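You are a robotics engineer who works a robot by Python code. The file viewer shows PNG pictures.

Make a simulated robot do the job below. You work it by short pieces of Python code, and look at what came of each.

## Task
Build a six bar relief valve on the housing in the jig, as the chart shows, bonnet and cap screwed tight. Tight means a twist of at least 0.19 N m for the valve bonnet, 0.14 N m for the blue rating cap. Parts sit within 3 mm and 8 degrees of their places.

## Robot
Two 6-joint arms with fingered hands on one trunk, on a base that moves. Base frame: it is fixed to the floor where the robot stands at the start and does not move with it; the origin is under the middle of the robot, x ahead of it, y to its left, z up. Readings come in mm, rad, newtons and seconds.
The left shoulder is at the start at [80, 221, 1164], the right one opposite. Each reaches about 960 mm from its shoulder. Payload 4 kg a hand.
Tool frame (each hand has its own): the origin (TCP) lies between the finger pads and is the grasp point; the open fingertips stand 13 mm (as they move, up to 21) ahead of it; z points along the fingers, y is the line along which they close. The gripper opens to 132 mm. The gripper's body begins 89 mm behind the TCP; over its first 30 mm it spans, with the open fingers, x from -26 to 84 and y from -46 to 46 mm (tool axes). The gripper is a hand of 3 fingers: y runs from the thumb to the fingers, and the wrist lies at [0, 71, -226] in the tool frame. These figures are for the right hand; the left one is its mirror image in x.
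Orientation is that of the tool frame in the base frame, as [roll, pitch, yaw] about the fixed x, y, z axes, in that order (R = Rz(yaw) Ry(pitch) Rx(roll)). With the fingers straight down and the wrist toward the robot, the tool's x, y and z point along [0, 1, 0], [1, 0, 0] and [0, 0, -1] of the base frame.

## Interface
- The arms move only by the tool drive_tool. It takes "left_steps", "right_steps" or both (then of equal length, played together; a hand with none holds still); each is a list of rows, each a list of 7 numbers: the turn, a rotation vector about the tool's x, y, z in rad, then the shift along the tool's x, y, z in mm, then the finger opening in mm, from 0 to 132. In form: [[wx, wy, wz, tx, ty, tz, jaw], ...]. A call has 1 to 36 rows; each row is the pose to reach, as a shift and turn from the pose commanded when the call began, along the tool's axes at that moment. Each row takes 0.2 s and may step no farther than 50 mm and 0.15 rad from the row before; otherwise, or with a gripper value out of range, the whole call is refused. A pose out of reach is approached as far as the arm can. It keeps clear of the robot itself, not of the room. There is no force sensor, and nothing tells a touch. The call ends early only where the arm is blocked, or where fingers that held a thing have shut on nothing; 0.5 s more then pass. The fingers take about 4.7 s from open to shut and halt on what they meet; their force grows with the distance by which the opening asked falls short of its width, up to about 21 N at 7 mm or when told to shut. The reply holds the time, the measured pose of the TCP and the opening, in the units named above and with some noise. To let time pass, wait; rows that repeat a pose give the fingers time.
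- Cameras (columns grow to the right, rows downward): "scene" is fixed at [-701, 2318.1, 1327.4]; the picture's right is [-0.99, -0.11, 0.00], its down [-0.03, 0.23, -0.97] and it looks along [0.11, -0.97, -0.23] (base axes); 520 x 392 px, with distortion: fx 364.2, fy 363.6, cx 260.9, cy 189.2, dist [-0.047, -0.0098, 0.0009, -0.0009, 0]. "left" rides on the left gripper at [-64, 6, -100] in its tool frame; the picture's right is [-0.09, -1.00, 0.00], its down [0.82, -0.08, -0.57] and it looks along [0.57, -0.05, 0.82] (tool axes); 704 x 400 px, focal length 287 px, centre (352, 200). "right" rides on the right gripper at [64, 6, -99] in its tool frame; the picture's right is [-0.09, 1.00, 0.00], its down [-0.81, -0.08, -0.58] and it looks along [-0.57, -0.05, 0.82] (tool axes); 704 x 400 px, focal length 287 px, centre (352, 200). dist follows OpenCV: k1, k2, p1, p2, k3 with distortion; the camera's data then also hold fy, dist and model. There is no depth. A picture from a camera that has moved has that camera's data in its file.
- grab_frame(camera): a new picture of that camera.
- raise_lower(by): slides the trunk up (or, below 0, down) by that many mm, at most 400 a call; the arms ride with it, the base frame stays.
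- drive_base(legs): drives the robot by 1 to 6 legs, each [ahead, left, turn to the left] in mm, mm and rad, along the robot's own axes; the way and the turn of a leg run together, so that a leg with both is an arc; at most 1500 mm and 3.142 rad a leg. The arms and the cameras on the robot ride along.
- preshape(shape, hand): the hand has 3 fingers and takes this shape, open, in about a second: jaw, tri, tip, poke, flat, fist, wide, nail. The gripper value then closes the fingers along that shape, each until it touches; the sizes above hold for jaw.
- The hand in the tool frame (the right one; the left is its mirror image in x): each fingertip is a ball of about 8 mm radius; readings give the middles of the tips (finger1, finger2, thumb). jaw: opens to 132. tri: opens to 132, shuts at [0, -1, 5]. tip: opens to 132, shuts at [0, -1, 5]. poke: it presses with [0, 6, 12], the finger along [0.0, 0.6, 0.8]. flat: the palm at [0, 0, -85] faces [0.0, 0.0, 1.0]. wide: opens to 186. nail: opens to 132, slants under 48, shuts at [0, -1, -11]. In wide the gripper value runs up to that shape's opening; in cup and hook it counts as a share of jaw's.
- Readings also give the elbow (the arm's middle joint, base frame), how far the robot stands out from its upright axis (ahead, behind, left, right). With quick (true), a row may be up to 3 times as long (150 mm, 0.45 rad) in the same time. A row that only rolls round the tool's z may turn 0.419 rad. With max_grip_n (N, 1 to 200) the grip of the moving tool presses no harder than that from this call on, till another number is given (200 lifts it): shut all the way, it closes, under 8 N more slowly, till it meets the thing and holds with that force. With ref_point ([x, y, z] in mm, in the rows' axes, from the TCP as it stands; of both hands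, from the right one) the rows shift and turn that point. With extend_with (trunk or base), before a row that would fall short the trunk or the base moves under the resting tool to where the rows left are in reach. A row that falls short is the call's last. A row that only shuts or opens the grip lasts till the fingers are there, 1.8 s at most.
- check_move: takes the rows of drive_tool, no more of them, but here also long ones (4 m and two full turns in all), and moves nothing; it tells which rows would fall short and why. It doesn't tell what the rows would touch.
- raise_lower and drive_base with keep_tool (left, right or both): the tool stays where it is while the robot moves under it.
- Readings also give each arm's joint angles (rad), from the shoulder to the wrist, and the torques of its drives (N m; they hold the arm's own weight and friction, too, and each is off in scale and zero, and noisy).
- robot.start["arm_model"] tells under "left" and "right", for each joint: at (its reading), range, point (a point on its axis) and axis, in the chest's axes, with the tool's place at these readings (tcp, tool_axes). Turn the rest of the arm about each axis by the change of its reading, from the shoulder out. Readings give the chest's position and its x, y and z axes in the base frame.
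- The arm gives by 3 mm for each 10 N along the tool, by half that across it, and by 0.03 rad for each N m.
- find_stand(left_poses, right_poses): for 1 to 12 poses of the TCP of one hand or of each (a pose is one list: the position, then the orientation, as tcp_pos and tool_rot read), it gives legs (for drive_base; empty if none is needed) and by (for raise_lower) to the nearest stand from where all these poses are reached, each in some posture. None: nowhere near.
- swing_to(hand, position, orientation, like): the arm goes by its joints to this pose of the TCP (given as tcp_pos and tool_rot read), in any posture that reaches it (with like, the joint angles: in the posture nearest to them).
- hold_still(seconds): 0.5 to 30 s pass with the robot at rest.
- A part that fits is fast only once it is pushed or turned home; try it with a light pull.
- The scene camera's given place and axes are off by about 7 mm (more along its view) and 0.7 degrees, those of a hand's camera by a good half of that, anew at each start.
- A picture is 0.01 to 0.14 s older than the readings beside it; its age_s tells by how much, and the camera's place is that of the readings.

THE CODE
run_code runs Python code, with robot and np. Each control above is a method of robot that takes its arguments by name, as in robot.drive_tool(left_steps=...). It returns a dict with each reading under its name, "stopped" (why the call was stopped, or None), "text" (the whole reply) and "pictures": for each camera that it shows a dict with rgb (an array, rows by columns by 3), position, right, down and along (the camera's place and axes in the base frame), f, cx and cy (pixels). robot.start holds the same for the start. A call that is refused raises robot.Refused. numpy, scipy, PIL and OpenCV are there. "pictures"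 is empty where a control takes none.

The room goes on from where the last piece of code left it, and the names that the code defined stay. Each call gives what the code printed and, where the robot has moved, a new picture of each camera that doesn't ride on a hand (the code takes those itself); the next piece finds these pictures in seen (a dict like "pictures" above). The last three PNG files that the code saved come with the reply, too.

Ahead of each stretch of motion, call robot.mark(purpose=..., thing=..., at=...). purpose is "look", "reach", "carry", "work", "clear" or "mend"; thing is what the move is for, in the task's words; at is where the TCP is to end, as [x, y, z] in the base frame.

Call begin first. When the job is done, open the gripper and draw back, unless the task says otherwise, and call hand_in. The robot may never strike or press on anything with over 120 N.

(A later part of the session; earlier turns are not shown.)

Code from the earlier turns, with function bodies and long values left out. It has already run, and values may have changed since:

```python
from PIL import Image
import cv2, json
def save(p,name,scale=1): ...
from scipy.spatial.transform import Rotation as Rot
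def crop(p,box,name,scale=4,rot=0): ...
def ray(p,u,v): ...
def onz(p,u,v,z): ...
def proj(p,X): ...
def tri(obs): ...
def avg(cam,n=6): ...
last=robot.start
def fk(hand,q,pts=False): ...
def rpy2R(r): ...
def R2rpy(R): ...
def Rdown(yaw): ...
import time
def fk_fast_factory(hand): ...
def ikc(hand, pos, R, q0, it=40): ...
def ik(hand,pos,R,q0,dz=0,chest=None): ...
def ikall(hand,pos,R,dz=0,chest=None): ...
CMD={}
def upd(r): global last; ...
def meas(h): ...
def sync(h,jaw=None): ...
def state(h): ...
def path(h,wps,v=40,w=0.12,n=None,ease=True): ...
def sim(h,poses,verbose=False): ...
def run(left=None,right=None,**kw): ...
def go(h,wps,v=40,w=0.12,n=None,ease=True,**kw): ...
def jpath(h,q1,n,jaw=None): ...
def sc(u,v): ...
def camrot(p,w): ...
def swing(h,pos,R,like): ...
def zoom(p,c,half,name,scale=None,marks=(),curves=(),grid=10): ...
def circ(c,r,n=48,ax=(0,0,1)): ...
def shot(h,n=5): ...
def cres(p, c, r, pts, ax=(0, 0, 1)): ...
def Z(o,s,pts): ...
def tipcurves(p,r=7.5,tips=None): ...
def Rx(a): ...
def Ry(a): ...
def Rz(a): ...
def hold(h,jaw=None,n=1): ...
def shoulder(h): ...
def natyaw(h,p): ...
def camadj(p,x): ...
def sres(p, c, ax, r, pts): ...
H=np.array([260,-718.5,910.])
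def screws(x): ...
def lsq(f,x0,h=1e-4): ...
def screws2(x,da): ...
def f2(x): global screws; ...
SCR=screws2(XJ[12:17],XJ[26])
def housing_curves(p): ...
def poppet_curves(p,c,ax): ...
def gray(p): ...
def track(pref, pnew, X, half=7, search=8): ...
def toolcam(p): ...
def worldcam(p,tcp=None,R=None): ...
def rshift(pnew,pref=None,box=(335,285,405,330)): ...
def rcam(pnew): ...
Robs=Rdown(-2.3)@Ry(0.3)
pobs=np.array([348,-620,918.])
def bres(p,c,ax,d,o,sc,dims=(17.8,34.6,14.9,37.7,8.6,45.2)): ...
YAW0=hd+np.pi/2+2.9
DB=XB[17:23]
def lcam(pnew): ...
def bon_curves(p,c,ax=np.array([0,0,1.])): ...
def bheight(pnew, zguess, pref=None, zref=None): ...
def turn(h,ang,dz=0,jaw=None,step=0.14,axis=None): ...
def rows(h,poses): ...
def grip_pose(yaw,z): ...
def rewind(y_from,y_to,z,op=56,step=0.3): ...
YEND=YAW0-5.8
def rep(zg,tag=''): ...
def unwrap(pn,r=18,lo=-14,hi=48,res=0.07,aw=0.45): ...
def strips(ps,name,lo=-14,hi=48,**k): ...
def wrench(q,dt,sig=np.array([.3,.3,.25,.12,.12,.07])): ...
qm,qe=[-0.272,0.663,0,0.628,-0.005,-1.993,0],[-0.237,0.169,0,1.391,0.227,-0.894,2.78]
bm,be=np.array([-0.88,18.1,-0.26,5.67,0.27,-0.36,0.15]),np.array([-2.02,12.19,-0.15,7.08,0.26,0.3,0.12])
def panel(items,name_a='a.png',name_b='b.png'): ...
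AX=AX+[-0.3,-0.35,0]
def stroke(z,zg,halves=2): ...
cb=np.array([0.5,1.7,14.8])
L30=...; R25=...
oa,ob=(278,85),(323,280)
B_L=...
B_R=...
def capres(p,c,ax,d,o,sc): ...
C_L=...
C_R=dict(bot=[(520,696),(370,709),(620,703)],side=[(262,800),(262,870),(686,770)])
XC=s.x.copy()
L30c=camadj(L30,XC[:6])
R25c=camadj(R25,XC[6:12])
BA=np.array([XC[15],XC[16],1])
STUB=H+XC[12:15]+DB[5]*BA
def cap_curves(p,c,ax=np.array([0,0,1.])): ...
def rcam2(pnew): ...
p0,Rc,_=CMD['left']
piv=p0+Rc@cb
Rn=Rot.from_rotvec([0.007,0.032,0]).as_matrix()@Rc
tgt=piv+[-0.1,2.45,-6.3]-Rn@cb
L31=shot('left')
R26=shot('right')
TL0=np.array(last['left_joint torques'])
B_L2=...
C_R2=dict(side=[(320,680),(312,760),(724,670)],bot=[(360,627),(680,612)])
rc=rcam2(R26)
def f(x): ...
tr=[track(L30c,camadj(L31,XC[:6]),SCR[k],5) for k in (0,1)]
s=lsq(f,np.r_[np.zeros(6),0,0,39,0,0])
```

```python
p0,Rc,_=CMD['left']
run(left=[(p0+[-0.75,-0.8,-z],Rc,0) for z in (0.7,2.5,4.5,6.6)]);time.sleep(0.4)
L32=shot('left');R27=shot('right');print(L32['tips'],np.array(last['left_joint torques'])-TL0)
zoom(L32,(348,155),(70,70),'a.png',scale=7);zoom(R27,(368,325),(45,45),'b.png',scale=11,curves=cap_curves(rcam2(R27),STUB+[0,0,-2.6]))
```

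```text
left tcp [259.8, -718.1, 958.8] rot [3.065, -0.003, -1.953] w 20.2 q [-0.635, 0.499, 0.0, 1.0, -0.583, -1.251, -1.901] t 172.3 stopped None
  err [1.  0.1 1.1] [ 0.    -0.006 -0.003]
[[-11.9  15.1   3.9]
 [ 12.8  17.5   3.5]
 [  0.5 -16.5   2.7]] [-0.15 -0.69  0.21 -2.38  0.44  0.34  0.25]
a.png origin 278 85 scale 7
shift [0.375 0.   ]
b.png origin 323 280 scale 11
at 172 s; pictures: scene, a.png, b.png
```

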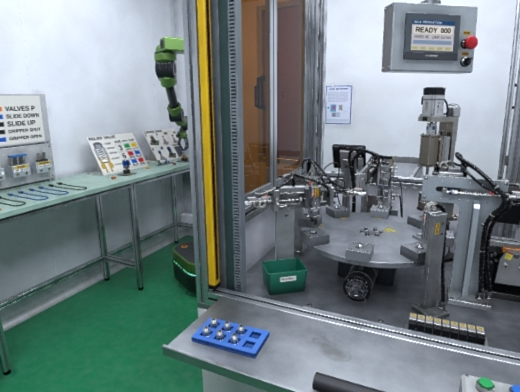

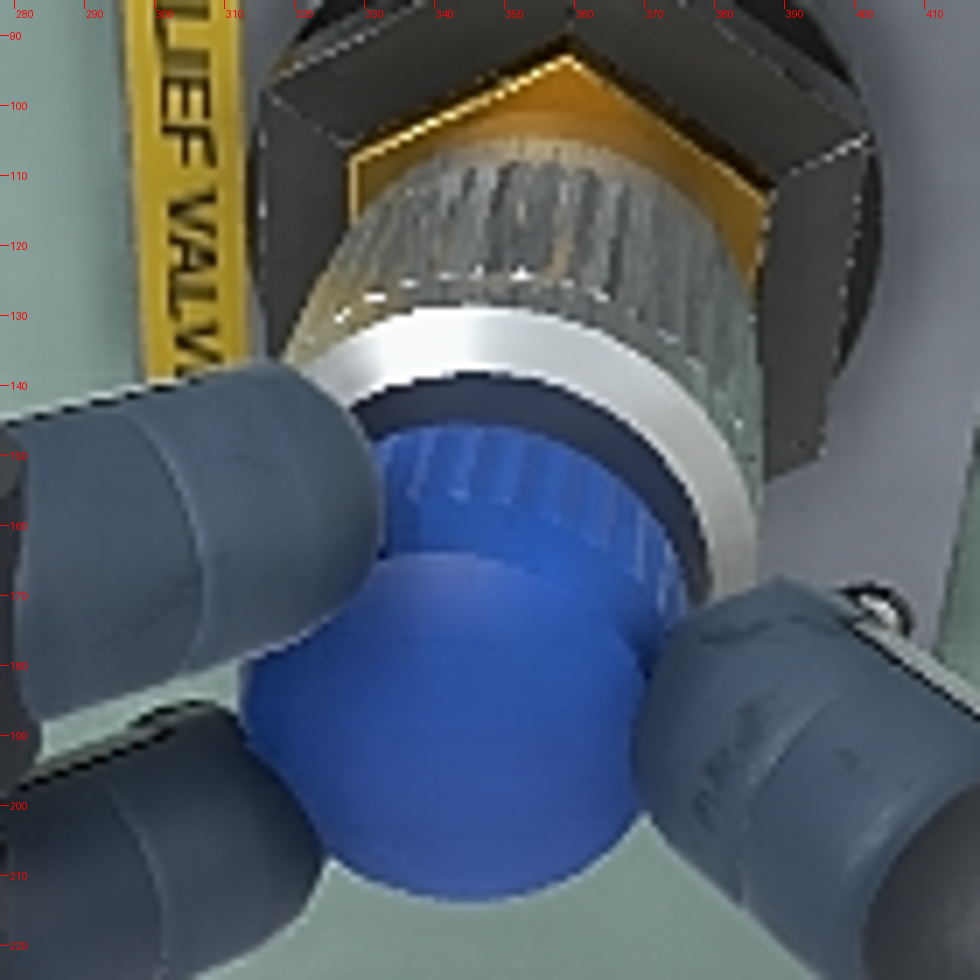

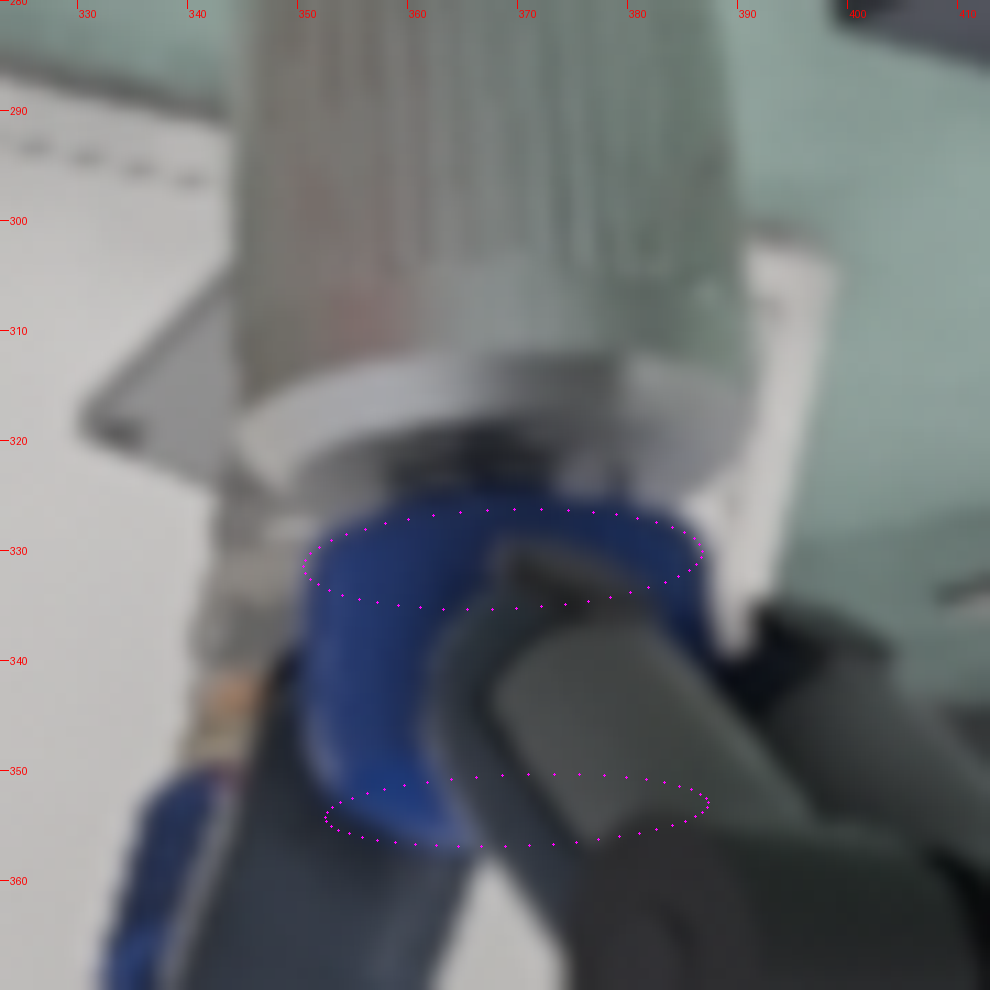

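```python
p0,Rc,_=CMD['left'];AXL=p0+Rc@[1.2,2.0,4]
pl=turn('left',-0.9,-0.2,jaw=0,step=0.13,axis=AXL);c=robot.check_move(left_steps=rows('left',pl));print(c['text'],sim('left',pl))
if 'every row is in reach' in c['text']:
    robot.mark(purpose='work',thing='blue rating cap',at=pl[-1][0].tolist())
    run(left=pl);time.sleep(0.4)
    L33=shot('left');R28=shot('right');print(L33['tips'],np.array(last['left_joint torques'])-TL0)
    zoom(L33,(348,155),(70,70),'a.png',scale=7);zoom(R28,(368,325),(45,45),'b.png',scale=11,curves=cap_curves(rcam2(R28),STUB+[0,0,-2.6]))
```

```text
every row is in reach
left fingertips at the last pose, as now bent (base frame): [[265.0, -701.0, 954.0], [242.0, -706.0, 954.0], [263.0, -735.0, 952.0]] (np.float64(0.0), array([-0.57,  0.42,  0.  ,  1.11, -0.1 , -0.92, -2.95]))
left tcp [259.9, -721.2, 958.8] rot [3.062, -0.001, -2.848] w 20.7 q [-0.569, 0.417, 0.0, 1.133, -0.113, -0.937, -2.944] t 174.3 stopped None
  err [ 1.9 -0.9  1.3] [-0.001 -0.005  0.002]
[[-11.9  15.1   3.9]
 [ 12.8  17.5   3.5]
 [  0.5 -16.5   2.7]] [-0.41 -3.53  0.3  -2.06  0.66  0.16  0.08]
a.png origin 278 85 scale 7
shift [0.375 0.125]
b.png origin 323 280 scale 11
at 174 s; pictures: scene, a.png, b.png
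```

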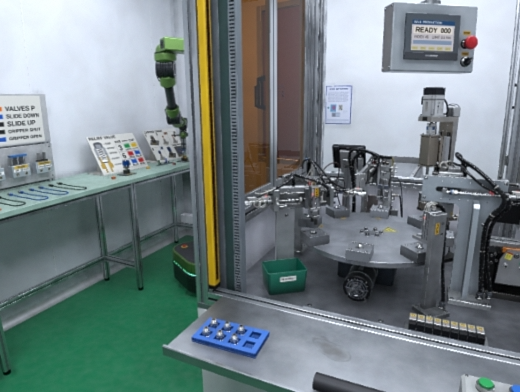

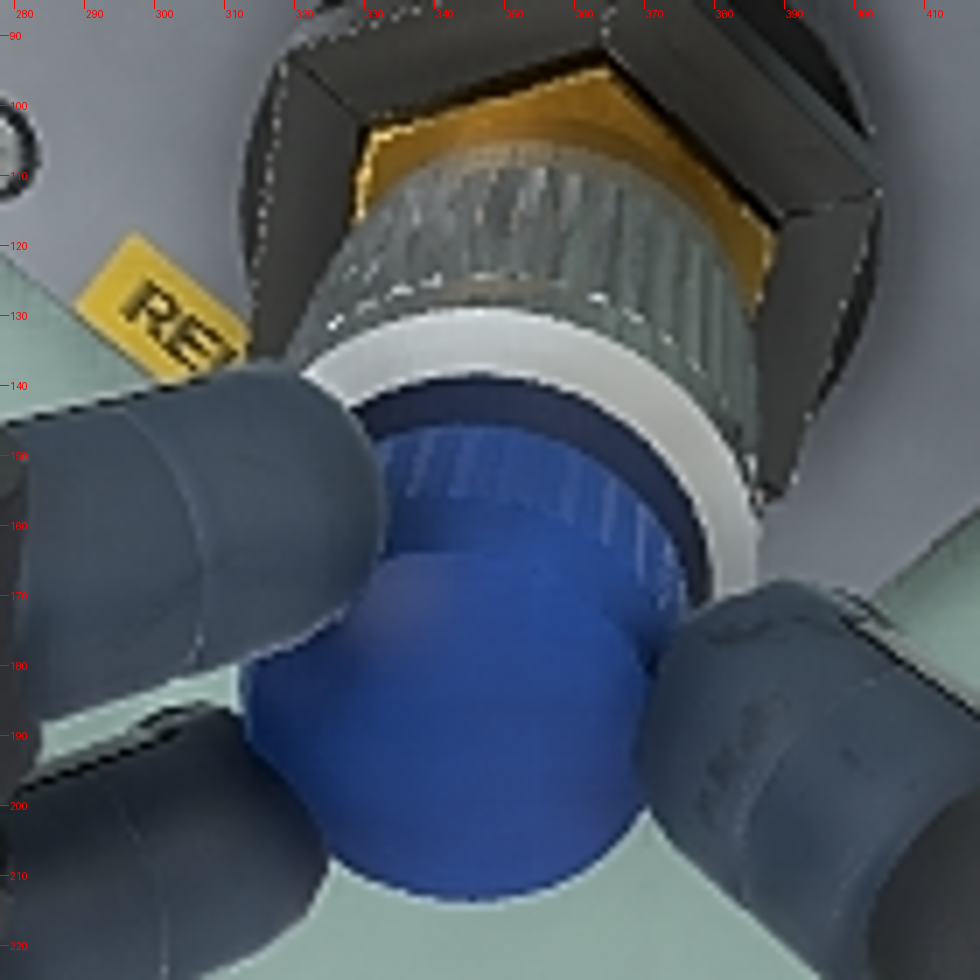

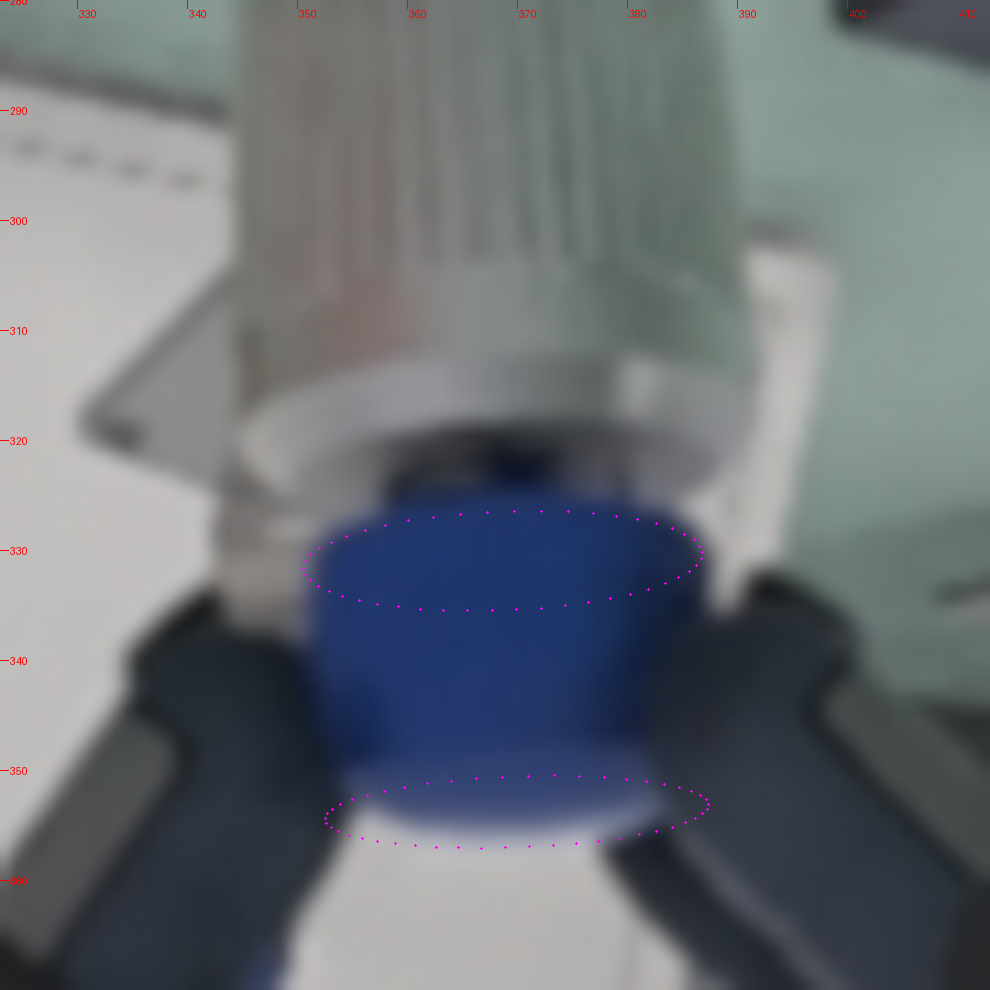

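```python
robot.mark(purpose='clear',thing='blue rating cap',at=(pobs+[0,0,20]).tolist())
run(left=hold('left',44))
z0=last['chest position'][2];tl0=last['trunk travel left (down, up)']
r=upd(robot.raise_lower(by=23));print(tl0,r['trunk travel left (down, up)'],z0,r['chest position'],r['stopped']);state('left');state('right')
dzt=tl0[1]-r['trunk travel left (down, up)'][1]
for h in CMD: CMD[h][0]=CMD[h][0]+[0,0,dzt]
print(CMD['left'][0],CMD['right'][0])
pg,Rg=grip_pose(YAW0,954)
pl=path('left',[([300,-675,978],Rdown(-2.6)@Ry(0.12),40),(pobs+[0,0,20],Robs,36)],n=7);pl+=[pl[-1]]*2
pr=path('right',[([160,-755,962],Rdown(-2.72)@Ry(-0.24),44),(pg+[-25,-15,27],Rdown(-2.47)@Ry(-0.04),44),(pg+[0,0,24],Rg,44)],n=9)
print(sim('left',pl),sim('right',pr));c=robot.check_move(right_steps=rows('right',pr),left_steps=rows('left',pl));print(c['text'])
R29=shot('right');zoom(R29,(368,300),(45,45),'c.png',scale=8)
```

```text
left tcp [259.5, -718.6, 957.4] rot [3.059, -0.002, -2.849] w 42.6 q [-0.569, 0.414, 0.0, 1.131, -0.11, -0.935, -2.946] t 175.5 stopped None
  err [ 1.5  1.7 -0.1] [ 0.001 -0.003  0.001]
[-816.0, 24.0] [-839.0, 1.0] 1564.6 [-46.9, -230.2, 1586.2] None
left tcp [258.8, -719.6, 980.2] rot [3.059, -0.002, -2.849] w 42.8 q [-0.569, 0.414, 0.0, 1.129, -0.112, -0.932, -2.946] t 176.4 stopped None
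right tcp [132.6, -766.0, 943.9] rot [-3.139, 0.301, -2.779] w 44.1 q [0.082, -0.056, 0.0, 1.592, 0.075, -0.785, -2.806] t 176.4 stopped None
[ 258.009 -720.334  980.507] [ 134. -766.  943.]
(np.float64(0.3), array([-0.28,  0.1 ,  0.  ,  1.4 , -0.08, -0.75, -2.57])) (np.float64(0.2), array([-0.32,  0.17,  0.  ,  1.45, -0.22, -0.96, -2.79]))
every row is in reach
left fingertips at the last pose, as now bent (base frame): [[333.0, -592.0, 929.0], [318.0, -609.0, 936.0], [371.0, -641.0, 933.0]]
right fingertips at the last pose, as now bent (base frame): [[231.0, -703.0, 974.0], [248.0, -686.0, 973.0], [281.0, -740.0, 975.0]]
c.png origin 323 255 scale 8
at 176 s; pictures: scene, c.png
```

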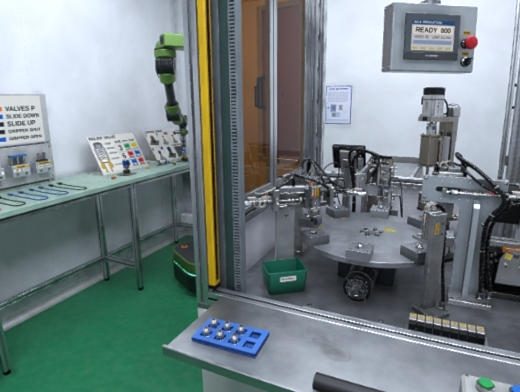

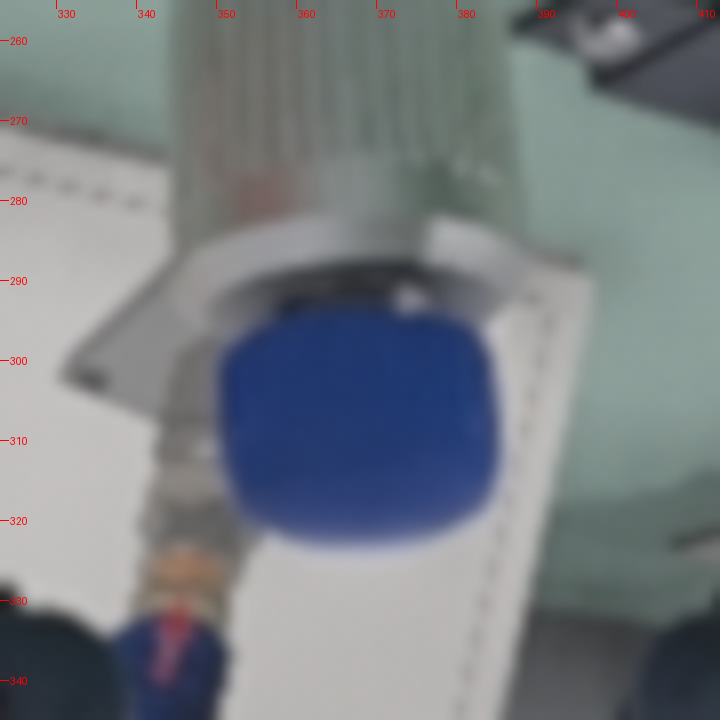

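```python
GC=np.array([0.9,1.7,0]);pg,Rg=grip_pose(YAW0,954)
pl=path('left',[([300,-675,978],Rdown(-2.6)@Ry(0.12),40),(pobs+[0,0,6],Robs,36)],n=9);pl+=[pl[-1]]*2
pr=path('right',[([160,-755,962],Rdown(-2.72)@Ry(-0.24),44),(pg+[-25,-17,27],Rdown(-2.47)@Ry(-0.04),44),(pg+[0,0,22],Rg,44)],n=9,ease=False)+[(pg+[0,0,9],Rg,44),(pg,Rg,44)]
c=robot.check_move(right_steps=rows('right',pr),left_steps=rows('left',pl));print(c['text'])
if 'every row is in reach' in c['text']:
    robot.mark(purpose='reach',thing='blue rating cap',at=pg.tolist())
    run(left=pl,right=pr,max_grip_n=200);time.sleep(0.4)
    L34=shot('left');R30=shot('right');print(R30['tips'],last['right_joint torques']);bs=np.array(last['right_joint torques'])
    zoom(L34,(335,330),(55,55),'a.png',scale=9);rt=toolcam(R30)
    zoom(R30,(356,175),(85,70),'b.png',scale=6,curves=[proj(rt,circ([-1.3,1.4,z],r)) for z,r in ((11,13.27),(-4,12.2))])
```

```text
every row is in reach
left fingertips at the last pose, as now bent (base frame): [[333.0, -592.0, 915.0], [317.0, -609.0, 922.0], [371.0, -641.0, 919.0]]
right fingertips at the last pose, as now bent (base frame): [[231.0, -704.0, 950.0], [248.0, -687.0, 949.0], [281.0, -741.0, 951.0]]
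left tcp [349.1, -618.6, 921.8] rot [-3.14, -0.301, -2.301] w 36.1 q [-0.284, 0.101, 0.0, 1.349, -0.093, -0.702, -2.562] t 180.0 stopped None
  err [ 1.1  1.4 -2.2] [-0.002 -0.    -0.001]
right tcp [260.1, -718.8, 954.7] rot [-3.139, 0.0, -2.405] w 44.1 q [-0.312, 0.164, 0.0, 1.396, -0.232, -0.89, -2.779] t 180.0 stopped None
  err [-0.3 -0.9  0.7] [-0.002 -0.002  0.003]
[[ 12.3  30.1   5.1]
 [-12.   31.6   5.9]
 [  0.3 -30.5   3.3]] [-1.45, 11.85, -0.35, 6.91, -0.11, 0.39, 0.12]
a.png origin 280 275 scale 9
b.png origin 271 105 scale 6
at 180 s; pictures: scene, a.png, b.png
```

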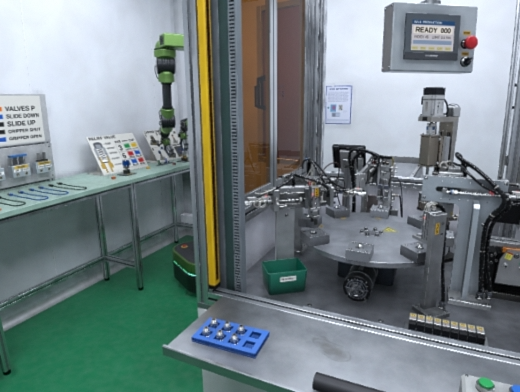

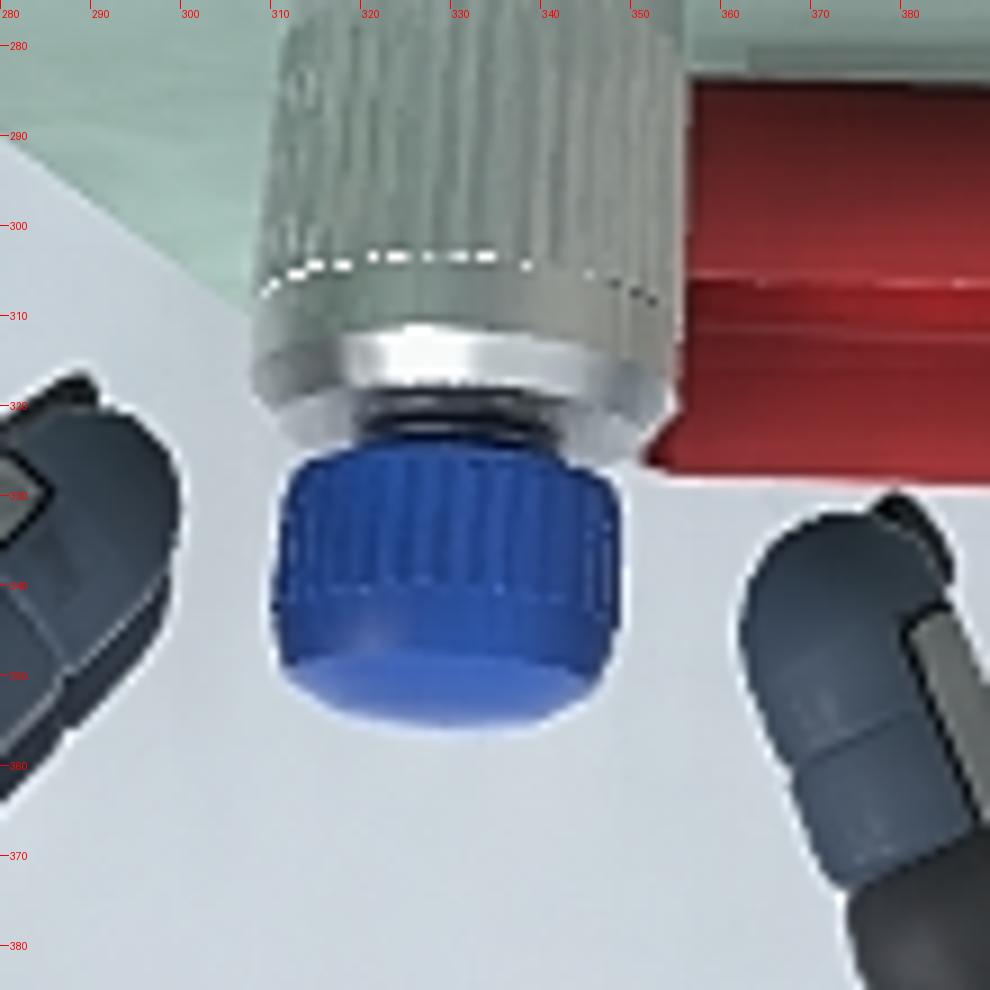

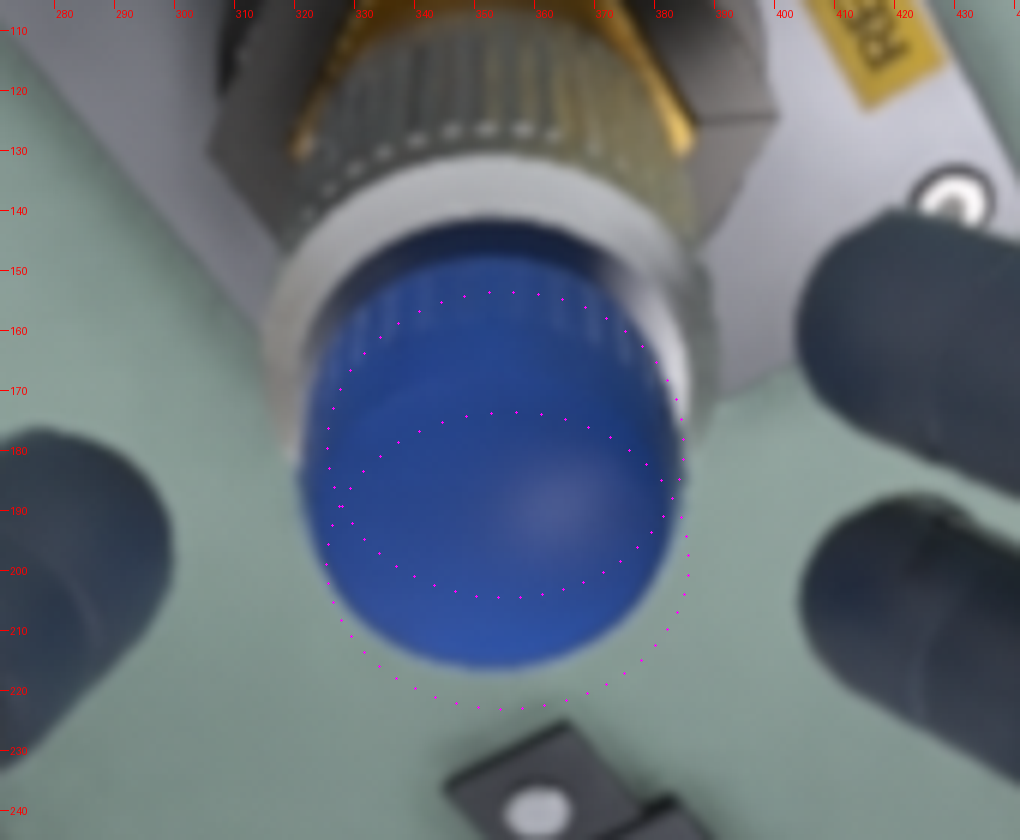

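```python
AX=AX+[-0.63,-1.5,0];GC=np.array([1.0,1.4,0])
def gap(L):
    im=np.asarray(L['rgb']).astype(np.float32);out=[]
    vs=np.arange(305,362,.1)
    prof=np.mean([cv2.remap(im,np.full((len(vs),1),u-.5,np.float32),(vs[:,None]+0.065*(u-329)+0.004*(u-329)**2-.5).astype(np.float32),cv2.INTER_LINEAR)[:,0] for u in np.arange(320.5,338,1)],0)
    g=np.gradient(prof[:,0]);sel=(vs>308)&(vs<315);w=np.clip(g[sel],0,None)**2;ch=(w@vs[sel])/w.sum()
    bl=prof[:,2]-prof[:,0];g=np.gradient(bl);sel=(vs>316)&(vs<327);w=np.clip(g[sel],0,None)**2;bt=(w@vs[sel])/w.sum()
    sel=(vs>346);w=np.clip(-g[sel],0,None)**2;tp=(w@vs[sel])/w.sum()
    print('chamfer v %.2f  cap bottom %.2f mm  cap top %.2f mm above it'%(ch,(bt-ch)/1.6,(tp-ch)/1.6))
def rep2():
    time.sleep(0.3);L=shot('left');R=shot('right');print(R['tips'].ravel(),last['right_joint torques']);gap(L);return L,R
def panel2(items,name='a.png'):
    ims=[zoom(R,(354,172),(55,48),None,scale=4) for L,R in items];il=[zoom(L,(331,330),(48,32),None,scale=6) for L,R in items]
    W,Hh=ims[0].size;im=Image.new('RGB',(W+il[0].width,len(items)*Hh))
    for i,(m,n) in enumerate(zip(ims,il)): im.paste(m,(0,i*Hh));im.paste(n,(W,i*Hh))
    im.save(name)
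gap(L34)
pg,Rg=grip_pose(YAW0,953.8)
robot.mark(purpose='work',thing='blue rating cap',at=grip_pose(YEND,952)[0].tolist())
run(right=[(pg,Rg,36),(pg,Rg,0)],max_grip_n=200);K1=[rep2()]
assert 14<last['right_gripper_width']<25
pr=turn('right',-2.9,-1.2,jaw=0,step=0.146);c=robot.check_move(right_steps=rows('right',pr));print(c['text'])
if 'every row is in reach' in c['text']:
    run(right=pr);K1.append(rep2());print('wrench',wrench(qm,np.array(last['right_joint torques'])-bm)[0])
panel2(K1)
```

```text
chamfer v 311.43  cap bottom 8.03 mm  cap top 27.29 mm above it
right tcp [258.8, -719.2, 954.5] rot [-3.141, 0.0, -2.405] w 19.6 q [-0.307, 0.166, 0.0, 1.393, -0.229, -0.887, -2.786] t 181.8 stopped None
  err [-0.8 -0.1  0.7] [-0.    -0.     0.003]
[ 12.2  16.8   5.  -12.1  15.    5.2   0.  -16.5   3.5] [-1.11, 12.03, -0.42, 7.66, -0.28, 0.49, 0.06]
chamfer v 311.29  cap bottom 7.94 mm  cap top 27.31 mm above it
every row is in reach
right fingertips at the last pose, as now bent (base frame): [[277.0, -718.0, 948.0], [262.0, -738.0, 948.0], [242.0, -709.0, 950.0]]
right tcp [255.8, -718.8, 953.1] rot [-3.136, 0.0, 0.976] w 19.5 q [-0.269, 0.672, 0.0, 0.6, -0.003, -1.974, -0.003] t 186.4 stopped None
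  err [-0.4 -0.1  0.5] [0.003 0.005 0.001]
[ 11.4  15.8   4.8 -12.1  15.    5.2   0.  -16.5   3.5] [-0.83, 18.08, -0.37, 5.78, 0.13, -0.21, 0.2]
chamfer v 311.64  cap bottom 7.46 mm  cap top 26.50 mm above it
wrench [ 0.22 -0.5  -0.53 -0.05  0.02  0.02]
at 186 s; pictures: scene, a.png
```

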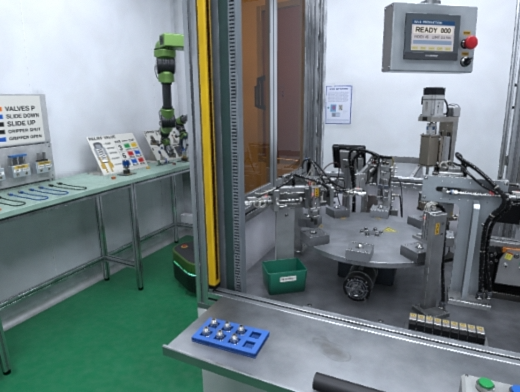

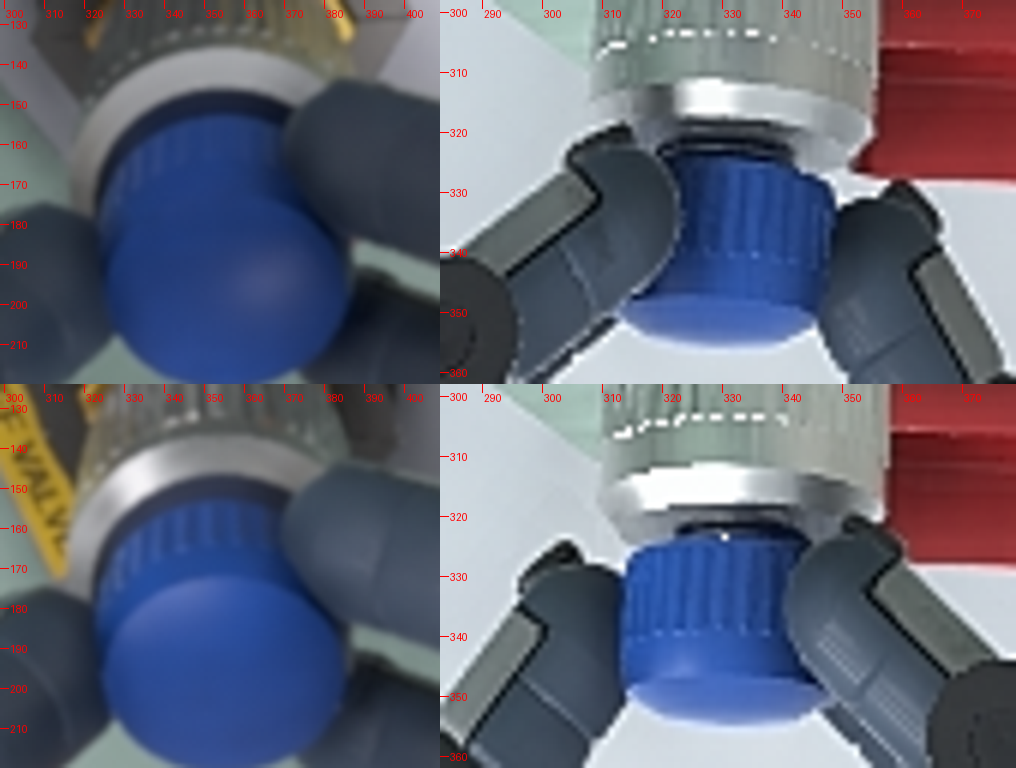

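```python
def capshift(R):
    # row of the cap's far edge in the right picture: grows when the fingers roll round a stopped cap
    im=np.asarray(R['rgb']).astype(np.float32)[200:270,349:361].mean(1);b=im[:,2]-im[:,0];g=np.clip(-np.gradient(b),0,None)**3
    return 200.5+g@np.arange(len(g))/g.sum()
print([capshift(R) for L,R in K1])
run(right=turn('right',-2.9,-0.8,jaw=0,step=0.146));K1.append(rep2());print('wrench',wrench(qe,np.array(last['right_joint torques'])-be)[0],capshift(K1[-1][1]))
K2=[]
if abs(capshift(K1[-1][1])-capshift(K1[0][1]))<6 and not last['stopped']:
    pr=rewind(YEND,YAW0,952.6,op=48)
    robot.mark(purpose='work',thing='blue rating cap',at=grip_pose(YEND,950.6)[0].tolist())
    run(right=pr+[(pr[-1][0],pr[-1][1],0)]);K2.append(rep2());print(capshift(K2[-1][1]))
    assert 14<last['right_gripper_width']<25
    run(right=turn('right',-2.9,-1.2,jaw=0,step=0.146));K2.append(rep2());print('wrench',wrench(qm,np.array(last['right_joint torques'])-bm)[0],capshift(K2[-1][1]))
panel2(K1[-1:]+K2)
```

```text
[np.float64(221.33174020824882), np.float64(221.2735665290739)]
right tcp [258.6, -717.3, 954.0] rot [3.139, 0.003, -1.922] w 19.6 q [-0.234, 0.168, 0.0, 1.386, 0.232, -0.89, 2.777] t 190.9 stopped None
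  err [-1.   1.   2.2] [0.004 0.001 0.003]
[ 11.4  15.8   4.8 -12.   15.7   5.    0.  -16.5   3.5] [-2.38, 11.42, -0.43, 7.45, 0.41, 0.39, 0.19]
chamfer v 311.11  cap bottom 6.66 mm  cap top 25.95 mm above it
wrench [-0.45  1.18  0.35 -0.12 -0.14 -0.05] 221.00976943847624
right tcp [260.6, -720.4, 952.9] rot [3.139, 0.003, -2.408] w 18.9 q [-0.307, 0.169, 0.0, 1.386, -0.227, -0.888, -2.78] t 198.5 stopped None
  err [ 1.  -1.3  0.3] [ 0.004 -0.     0.   ]
[ 11.6  18.4   4.8 -11.9  16.6   4.8   0.1 -15.5   2.3] [-1.1, 12.32, -0.31, 8.02, -0.31, 0.38, 0.05]
chamfer v 311.76  cap bottom 6.46 mm  cap top 25.87 mm above it
219.47257651920816
right tcp [256.0, -719.1, 953.1] rot [3.14, 0.003, 0.978] w 18.1 q [-0.269, 0.658, 0.0, 0.625, -0.007, -1.977, -0.007] t 203.1 stopped None
  err [-0.2 -0.4  1.7] [-0.003  0.     0.003]
[ 12.1  17.    4.2 -12.2  15.1   4.9   0.2 -16.8   3.2] [-0.48, 17.54, -0.39, 6.47, 0.09, -0.41, 0.21]
chamfer v 311.96  cap bottom 5.87 mm  cap top 24.85 mm above it
wrench [-0.77 -0.43  0.32 -0.05 -0.08  0.01] 219.38693641730367
at 203 s; pictures: scene, a.png
```

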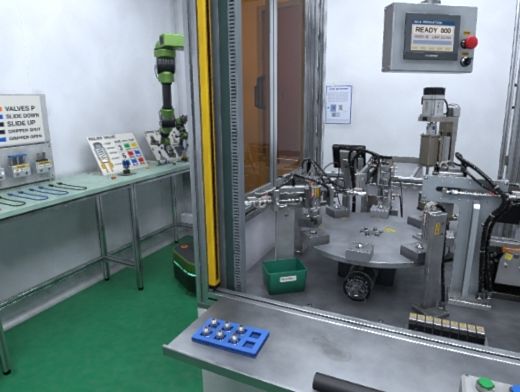

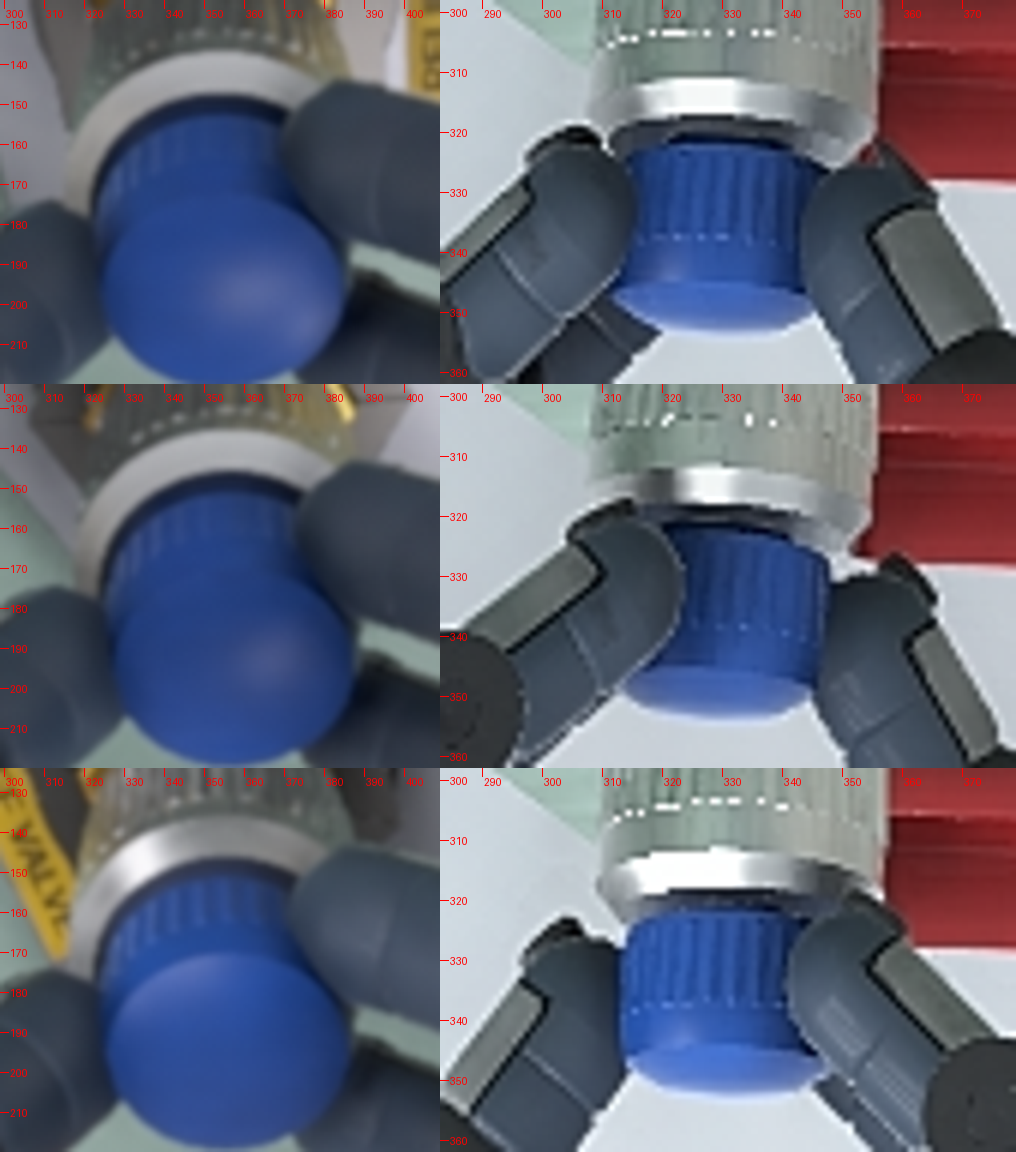

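```python
def piece(ang,ref):
    run(right=turn('right',-ang,-0.27*ang,jaw=0,step=0.146));k=rep2();cs=capshift(k[1])-ref;print('   roll-off px',round(cs,1));return k,cs
ref=capshift(K2[0][1]);tight=False
for a in (1.45,1.45):
    k,cs=piece(a,ref);K2.append(k)
    if cs>4 or last['stopped']: tight=True;break
K3=[]
if not tight:
    pr=rewind(YEND,YAW0,951.2,op=48)
    robot.mark(purpose='work',thing='blue rating cap',at=grip_pose(YAW0-3,950.2)[0].tolist())
    run(right=pr+[(pr[-1][0],pr[-1][1],0)]);K3.append(rep2());ref=capshift(K3[0][1]);print(ref)
    assert 14<last['right_gripper_width']<25
    for i in range(8):
        k,cs=piece(0.72,ref);K3.append(k)
        if cs>4 or last['stopped']: tight=True;break
panel2((K2+K3)[-3:])
```

```text
right tcp [257.3, -716.0, 952.1] rot [-3.14, -0.002, -0.47] w 18.1 q [-0.138, 0.412, 0.0, 1.038, 0.674, -1.639, 1.293] t 205.6 stopped None
  err [-0.4  1.   1.1] [ 0.001 -0.003  0.005]
[ 12.1  17.    4.2 -12.2  15.1   4.9   0.2 -16.8   3.2] [-1.33, 15.73, -0.52, 7.26, 1.0, -0.01, 0.11]
chamfer v 312.61  cap bottom 4.82 mm  cap top 24.62 mm above it
   roll-off px -0.1
right tcp [258.8, -719.1, 951.3] rot [3.139, -0.002, -1.921] w 18.1 q [-0.234, 0.168, 0.0, 1.384, 0.229, -0.885, 2.773] t 208.2 stopped None
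  err [-0.8 -0.8  0.7] [-0.001  0.003  0.004]
[ 12.1  17.    4.2 -12.2  15.1   4.9   0.2 -16.8   3.2] [-0.93, 11.7, -0.43, 7.74, 0.25, 0.38, 0.13]
chamfer v 312.10  cap bottom 5.31 mm  cap top 24.31 mm above it
   roll-off px -0.0
right tcp [259.4, -718.1, 953.3] rot [-3.139, 0.001, -2.41] w 18.8 q [-0.309, 0.164, 0.0, 1.389, -0.232, -0.883, -2.775] t 215.6 stopped None
  err [-0.2  1.   2.1] [-0.001 -0.002 -0.002]
[ 12.1  17.    4.2 -11.1  16.2   5.4   0.3 -17.8   3.1] [-1.65, 11.88, -0.18, 7.29, -0.08, 0.41, 0.14]
chamfer v 311.23  cap bottom 5.21 mm  cap top 24.59 mm above it
217.91504065584436
right tcp [259.2, -719.4, 952.4] rot [-3.139, 0.001, -3.126] w 18.8 q [-0.393, 0.257, 0.0, 1.265, -0.649, -1.222, -1.927] t 217.1 stopped None
  err [0.3 0.7 1.4] [-0.003 -0.001  0.002]
[ 12.1  17.    4.2 -12.3  15.    5.8   0.3 -17.8   3.1] [-0.98, 12.95, -0.32, 6.68, -0.44, -0.06, 0.08]
chamfer v 311.76  cap bottom 3.45 mm  cap top 24.71 mm above it
   roll-off px 0.2
right tcp [256.4, -720.2, 950.9] rot [-3.14, -0.005, 2.437] w 18.8 q [-0.401, 0.415, 0.0, 1.031, -0.675, -1.628, -1.307] t 218.7 stopped None
  err [-1.4  0.2  0.1] [0.002 0.005 0.002]
[ 12.1  17.    4.2 -12.3  15.    5.8   0.  -16.9   3.5] [-1.31, 14.65, -0.15, 6.08, -0.63, -0.45, 0.02]
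chamfer v 312.11  cap bottom 3.30 mm  cap top 24.78 mm above it
   roll-off px 0.2
right tcp [256.7, -719.1, 951.6] rot [-3.139, 0.004, 1.715] w 18.8 q [-0.354, 0.572, 0.0, 0.775, -0.431, -1.899, -0.679] t 220.2 stopped None
  err [0.  0.8 1. ] [-0.004  0.002  0.   ]
[ 12.1  17.    4.2 -12.3  15.    5.8  -0.2 -18.1   3.4] [-1.36, 16.54, -0.39, 5.66, -0.01, -0.42, 0.06]
chamfer v 311.17  cap bottom 4.18 mm  cap top 24.70 mm above it
   roll-off px 0.2
right tcp [256.4, -719.1, 951.2] rot [-3.138, 0.001, 0.996] w 18.8 q [-0.271, 0.67, 0.0, 0.599, -0.017, -1.969, -0.021] t 221.7 stopped None
  err [ 0.2 -0.3  0.8] [0.001 0.004 0.001]
[ 12.1  17.    4.2 -12.3  15.    5.8  -0.3 -18.1   3.8] [-1.48, 17.49, -0.36, 5.98, 0.5, -0.34, 0.13]
chamfer v 311.13  cap bottom 4.75 mm  cap top 23.99 mm above it
   roll-off px 0.3
right tcp [257.1, -717.9, 950.4] rot [3.139, 0.003, 0.275] w 18.8 q [-0.19, 0.581, 0.0, 0.759, 0.401, -1.911, 0.642] t 223.2 stopped None
  err [ 0.5 -0.3  0.2] [-0.003  0.002  0.   ]
[ 12.1  17.    4.2 -12.3  15.    5.8  -0.3 -18.1   3.8] [-1.67, 16.16, -0.24, 5.96, 1.03, -0.38, 0.13]
chamfer v 311.04  cap bottom 4.39 mm  cap top 23.88 mm above it
   roll-off px 0.0
right tcp [257.5, -717.4, 950.2] rot [3.139, 0.003, -0.447] w 18.9 q [-0.138, 0.419, 0.0, 1.025, 0.665, -1.653, 1.271] t 224.7 stopped None
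  err [-0.1 -0.4  0.2] [-0.001  0.004 -0.002]
[ 12.1  17.    4.2 -12.   14.8   4.1  -0.3 -18.1   3.8] [-1.31, 14.57, -0.4, 6.71, 1.12, -0.25, 0.26]
chamfer v 312.72  cap bottom 2.67 mm  cap top 23.13 mm above it
   roll-off px -0.2
right tcp [257.3, -717.4, 951.9] rot [-3.14, 0.0, -1.167] w 18.3 q [-0.147, 0.26, 0.0, 1.258, 0.66, -1.246, 1.885] t 226.3 stopped None
  err [-1.5 -0.2  2.1] [ 0.001 -0.001 -0.002]
[ 12.1  17.    4.2 -12.   14.8   4.1  -0.3 -18.1   3.8] [-1.81, 12.82, -0.24, 7.31, 0.66, 0.19, 0.17]
chamfer v 311.13  cap bottom 4.10 mm  cap top 24.05 mm above it
   roll-off px -0.3
right tcp [258.5, -718.6, 950.9] rot [3.139, 0.0, -1.886] w 18.4 q [-0.227, 0.171, 0.0, 1.379, 0.265, -0.895, 2.719] t 228.0 stopped None
  err [-1.1 -0.4  1.3] [ 0.001  0.002 -0.001]
[ 12.1  17.    4.2 -12.   14.8   4.1  -0.3 -18.1   3.8] [-1.45, 12.43, -0.49, 7.4, -0.11, 0.5, 0.05]
chamfer v 312.06  cap bottom 4.22 mm  cap top 23.04 mm above it
   roll-off px -0.2
at 228 s; pictures: scene, a.png
```

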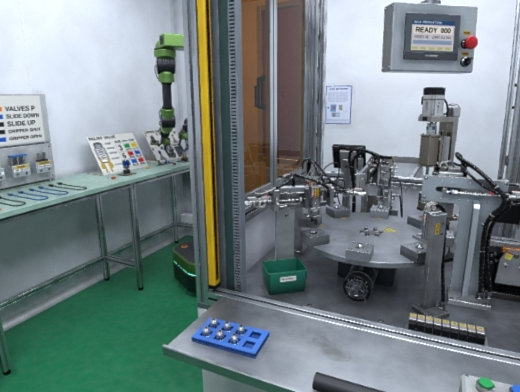

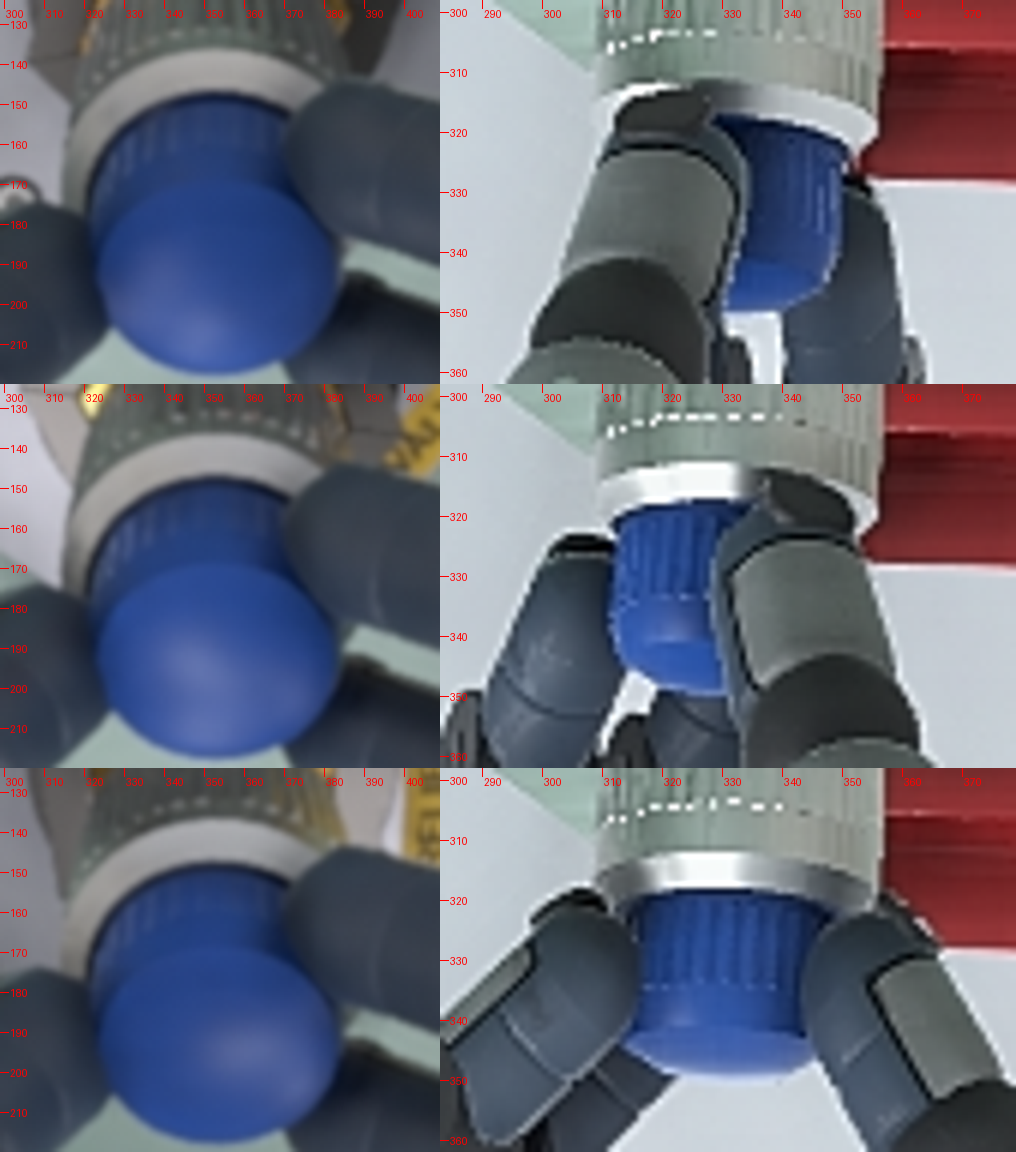

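```python
ycur=YAW0-8*0.72;ys=ycur+3.3
pr=rewind(ycur,ys,950.0,op=48)
robot.mark(purpose='work',thing='blue rating cap',at=grip_pose(ys-1.5,949.6)[0].tolist())
run(right=pr+[(pr[-1][0],pr[-1][1],0)]);K4=[rep2()];ref=capshift(K4[0][1]);print(ref);TQ=[np.array(last['right_joint torques'])];QQ=[last['right_joint angles']]
assert 14<last['right_gripper_width']<25
for i in range(7):
    k,cs=piece(0.43,ref);K4.append(k);TQ.append(np.array(last['right_joint torques']));QQ.append(last['right_joint angles'])
    if cs>4 or last['stopped']: tight=True;break
panel2([K4[0]]+K4[-2:])
```

```text
right tcp [256.6, -719.6, 950.8] rot [3.141, 0.0, 1.417] w 19.4 q [-0.319, 0.628, 0.0, 0.674, -0.267, -1.946, -0.408] t 233.6 stopped None
  err [ 0.2 -0.1  0.8] [-0.    -0.001  0.002]
[ 12.1  17.    4.2 -12.3  16.    4.8  -0.5 -18.3   3. ] [-1.5, 17.24, -0.35, 6.24, -0.15, -0.33, 0.12]
chamfer v 311.18  cap bottom 4.48 mm  cap top 23.55 mm above it
224.15754778268914
right tcp [255.9, -718.5, 951.7] rot [3.138, 0.0, 0.993] w 19.3 q [-0.271, 0.663, 0.0, 0.611, -0.014, -1.967, -0.019] t 234.8 stopped None
  err [-0.3  0.3  1.8] [-0.002 -0.003  0.008]
[ 12.1  17.    4.2 -12.3  16.    4.8   0.2 -17.3   2.4] [-0.29, 18.05, -0.35, 5.89, 0.04, -0.1, 0.27]
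chamfer v 311.04  cap bottom 4.29 mm  cap top 23.28 mm above it
   roll-off px -5.0
right tcp [257.0, -717.1, 951.1] rot [3.133, -0.002, 0.567] w 19.2 q [-0.222, 0.623, 0.0, 0.684, 0.244, -1.955, 0.37] t 236.5 stopped None
  err [0.7 0.9 1.3] [-0.006 -0.006  0.012]
[ 11.5  15.9   4.9 -12.3  15.9   4.    0.2 -17.3   2.4] [-0.39, 15.92, -0.15, 5.51, 0.36, -0.31, 0.39]
chamfer v 311.12  cap bottom 4.43 mm  cap top 23.42 mm above it
   roll-off px -5.5
right tcp [259.8, -717.0, 950.6] rot [3.139, -0.002, 0.141] w 19.2 q [-0.178, 0.553, 0.0, 0.806, 0.473, -1.873, 0.764] t 237.8 stopped None
  err [3.  0.4 0.9] [-0.002 -0.002  0.016]
[ 12.1  12.8   4.3 -12.   18.4   5.1   0.2 -17.3   2.4] [2.53, 13.2, -0.12, 4.18, -1.12, -1.02, 1.0]
chamfer v 312.84  cap bottom 4.22 mm  cap top 22.72 mm above it
   roll-off px 1.7
right tcp [260.3, -717.4, 951.1] rot [3.136, 0.001, -0.296] w 19.0 q [-0.148, 0.456, 0.0, 0.97, 0.63, -1.716, 1.148] t 239.0 stopped None
  err [ 2.9 -0.3  1.6] [-0.005  0.003  0.009]
[ 12.2   7.9   3.6 -12.2  19.8   4.6   0.2 -15.2   3.2] [0.63, 10.42, -0.29, 4.54, -0.37, -1.2, 0.99]
chamfer v 313.86  cap bottom 4.54 mm  cap top 23.08 mm above it
   roll-off px 7.6
at 239 s; pictures: scene, a.png
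```

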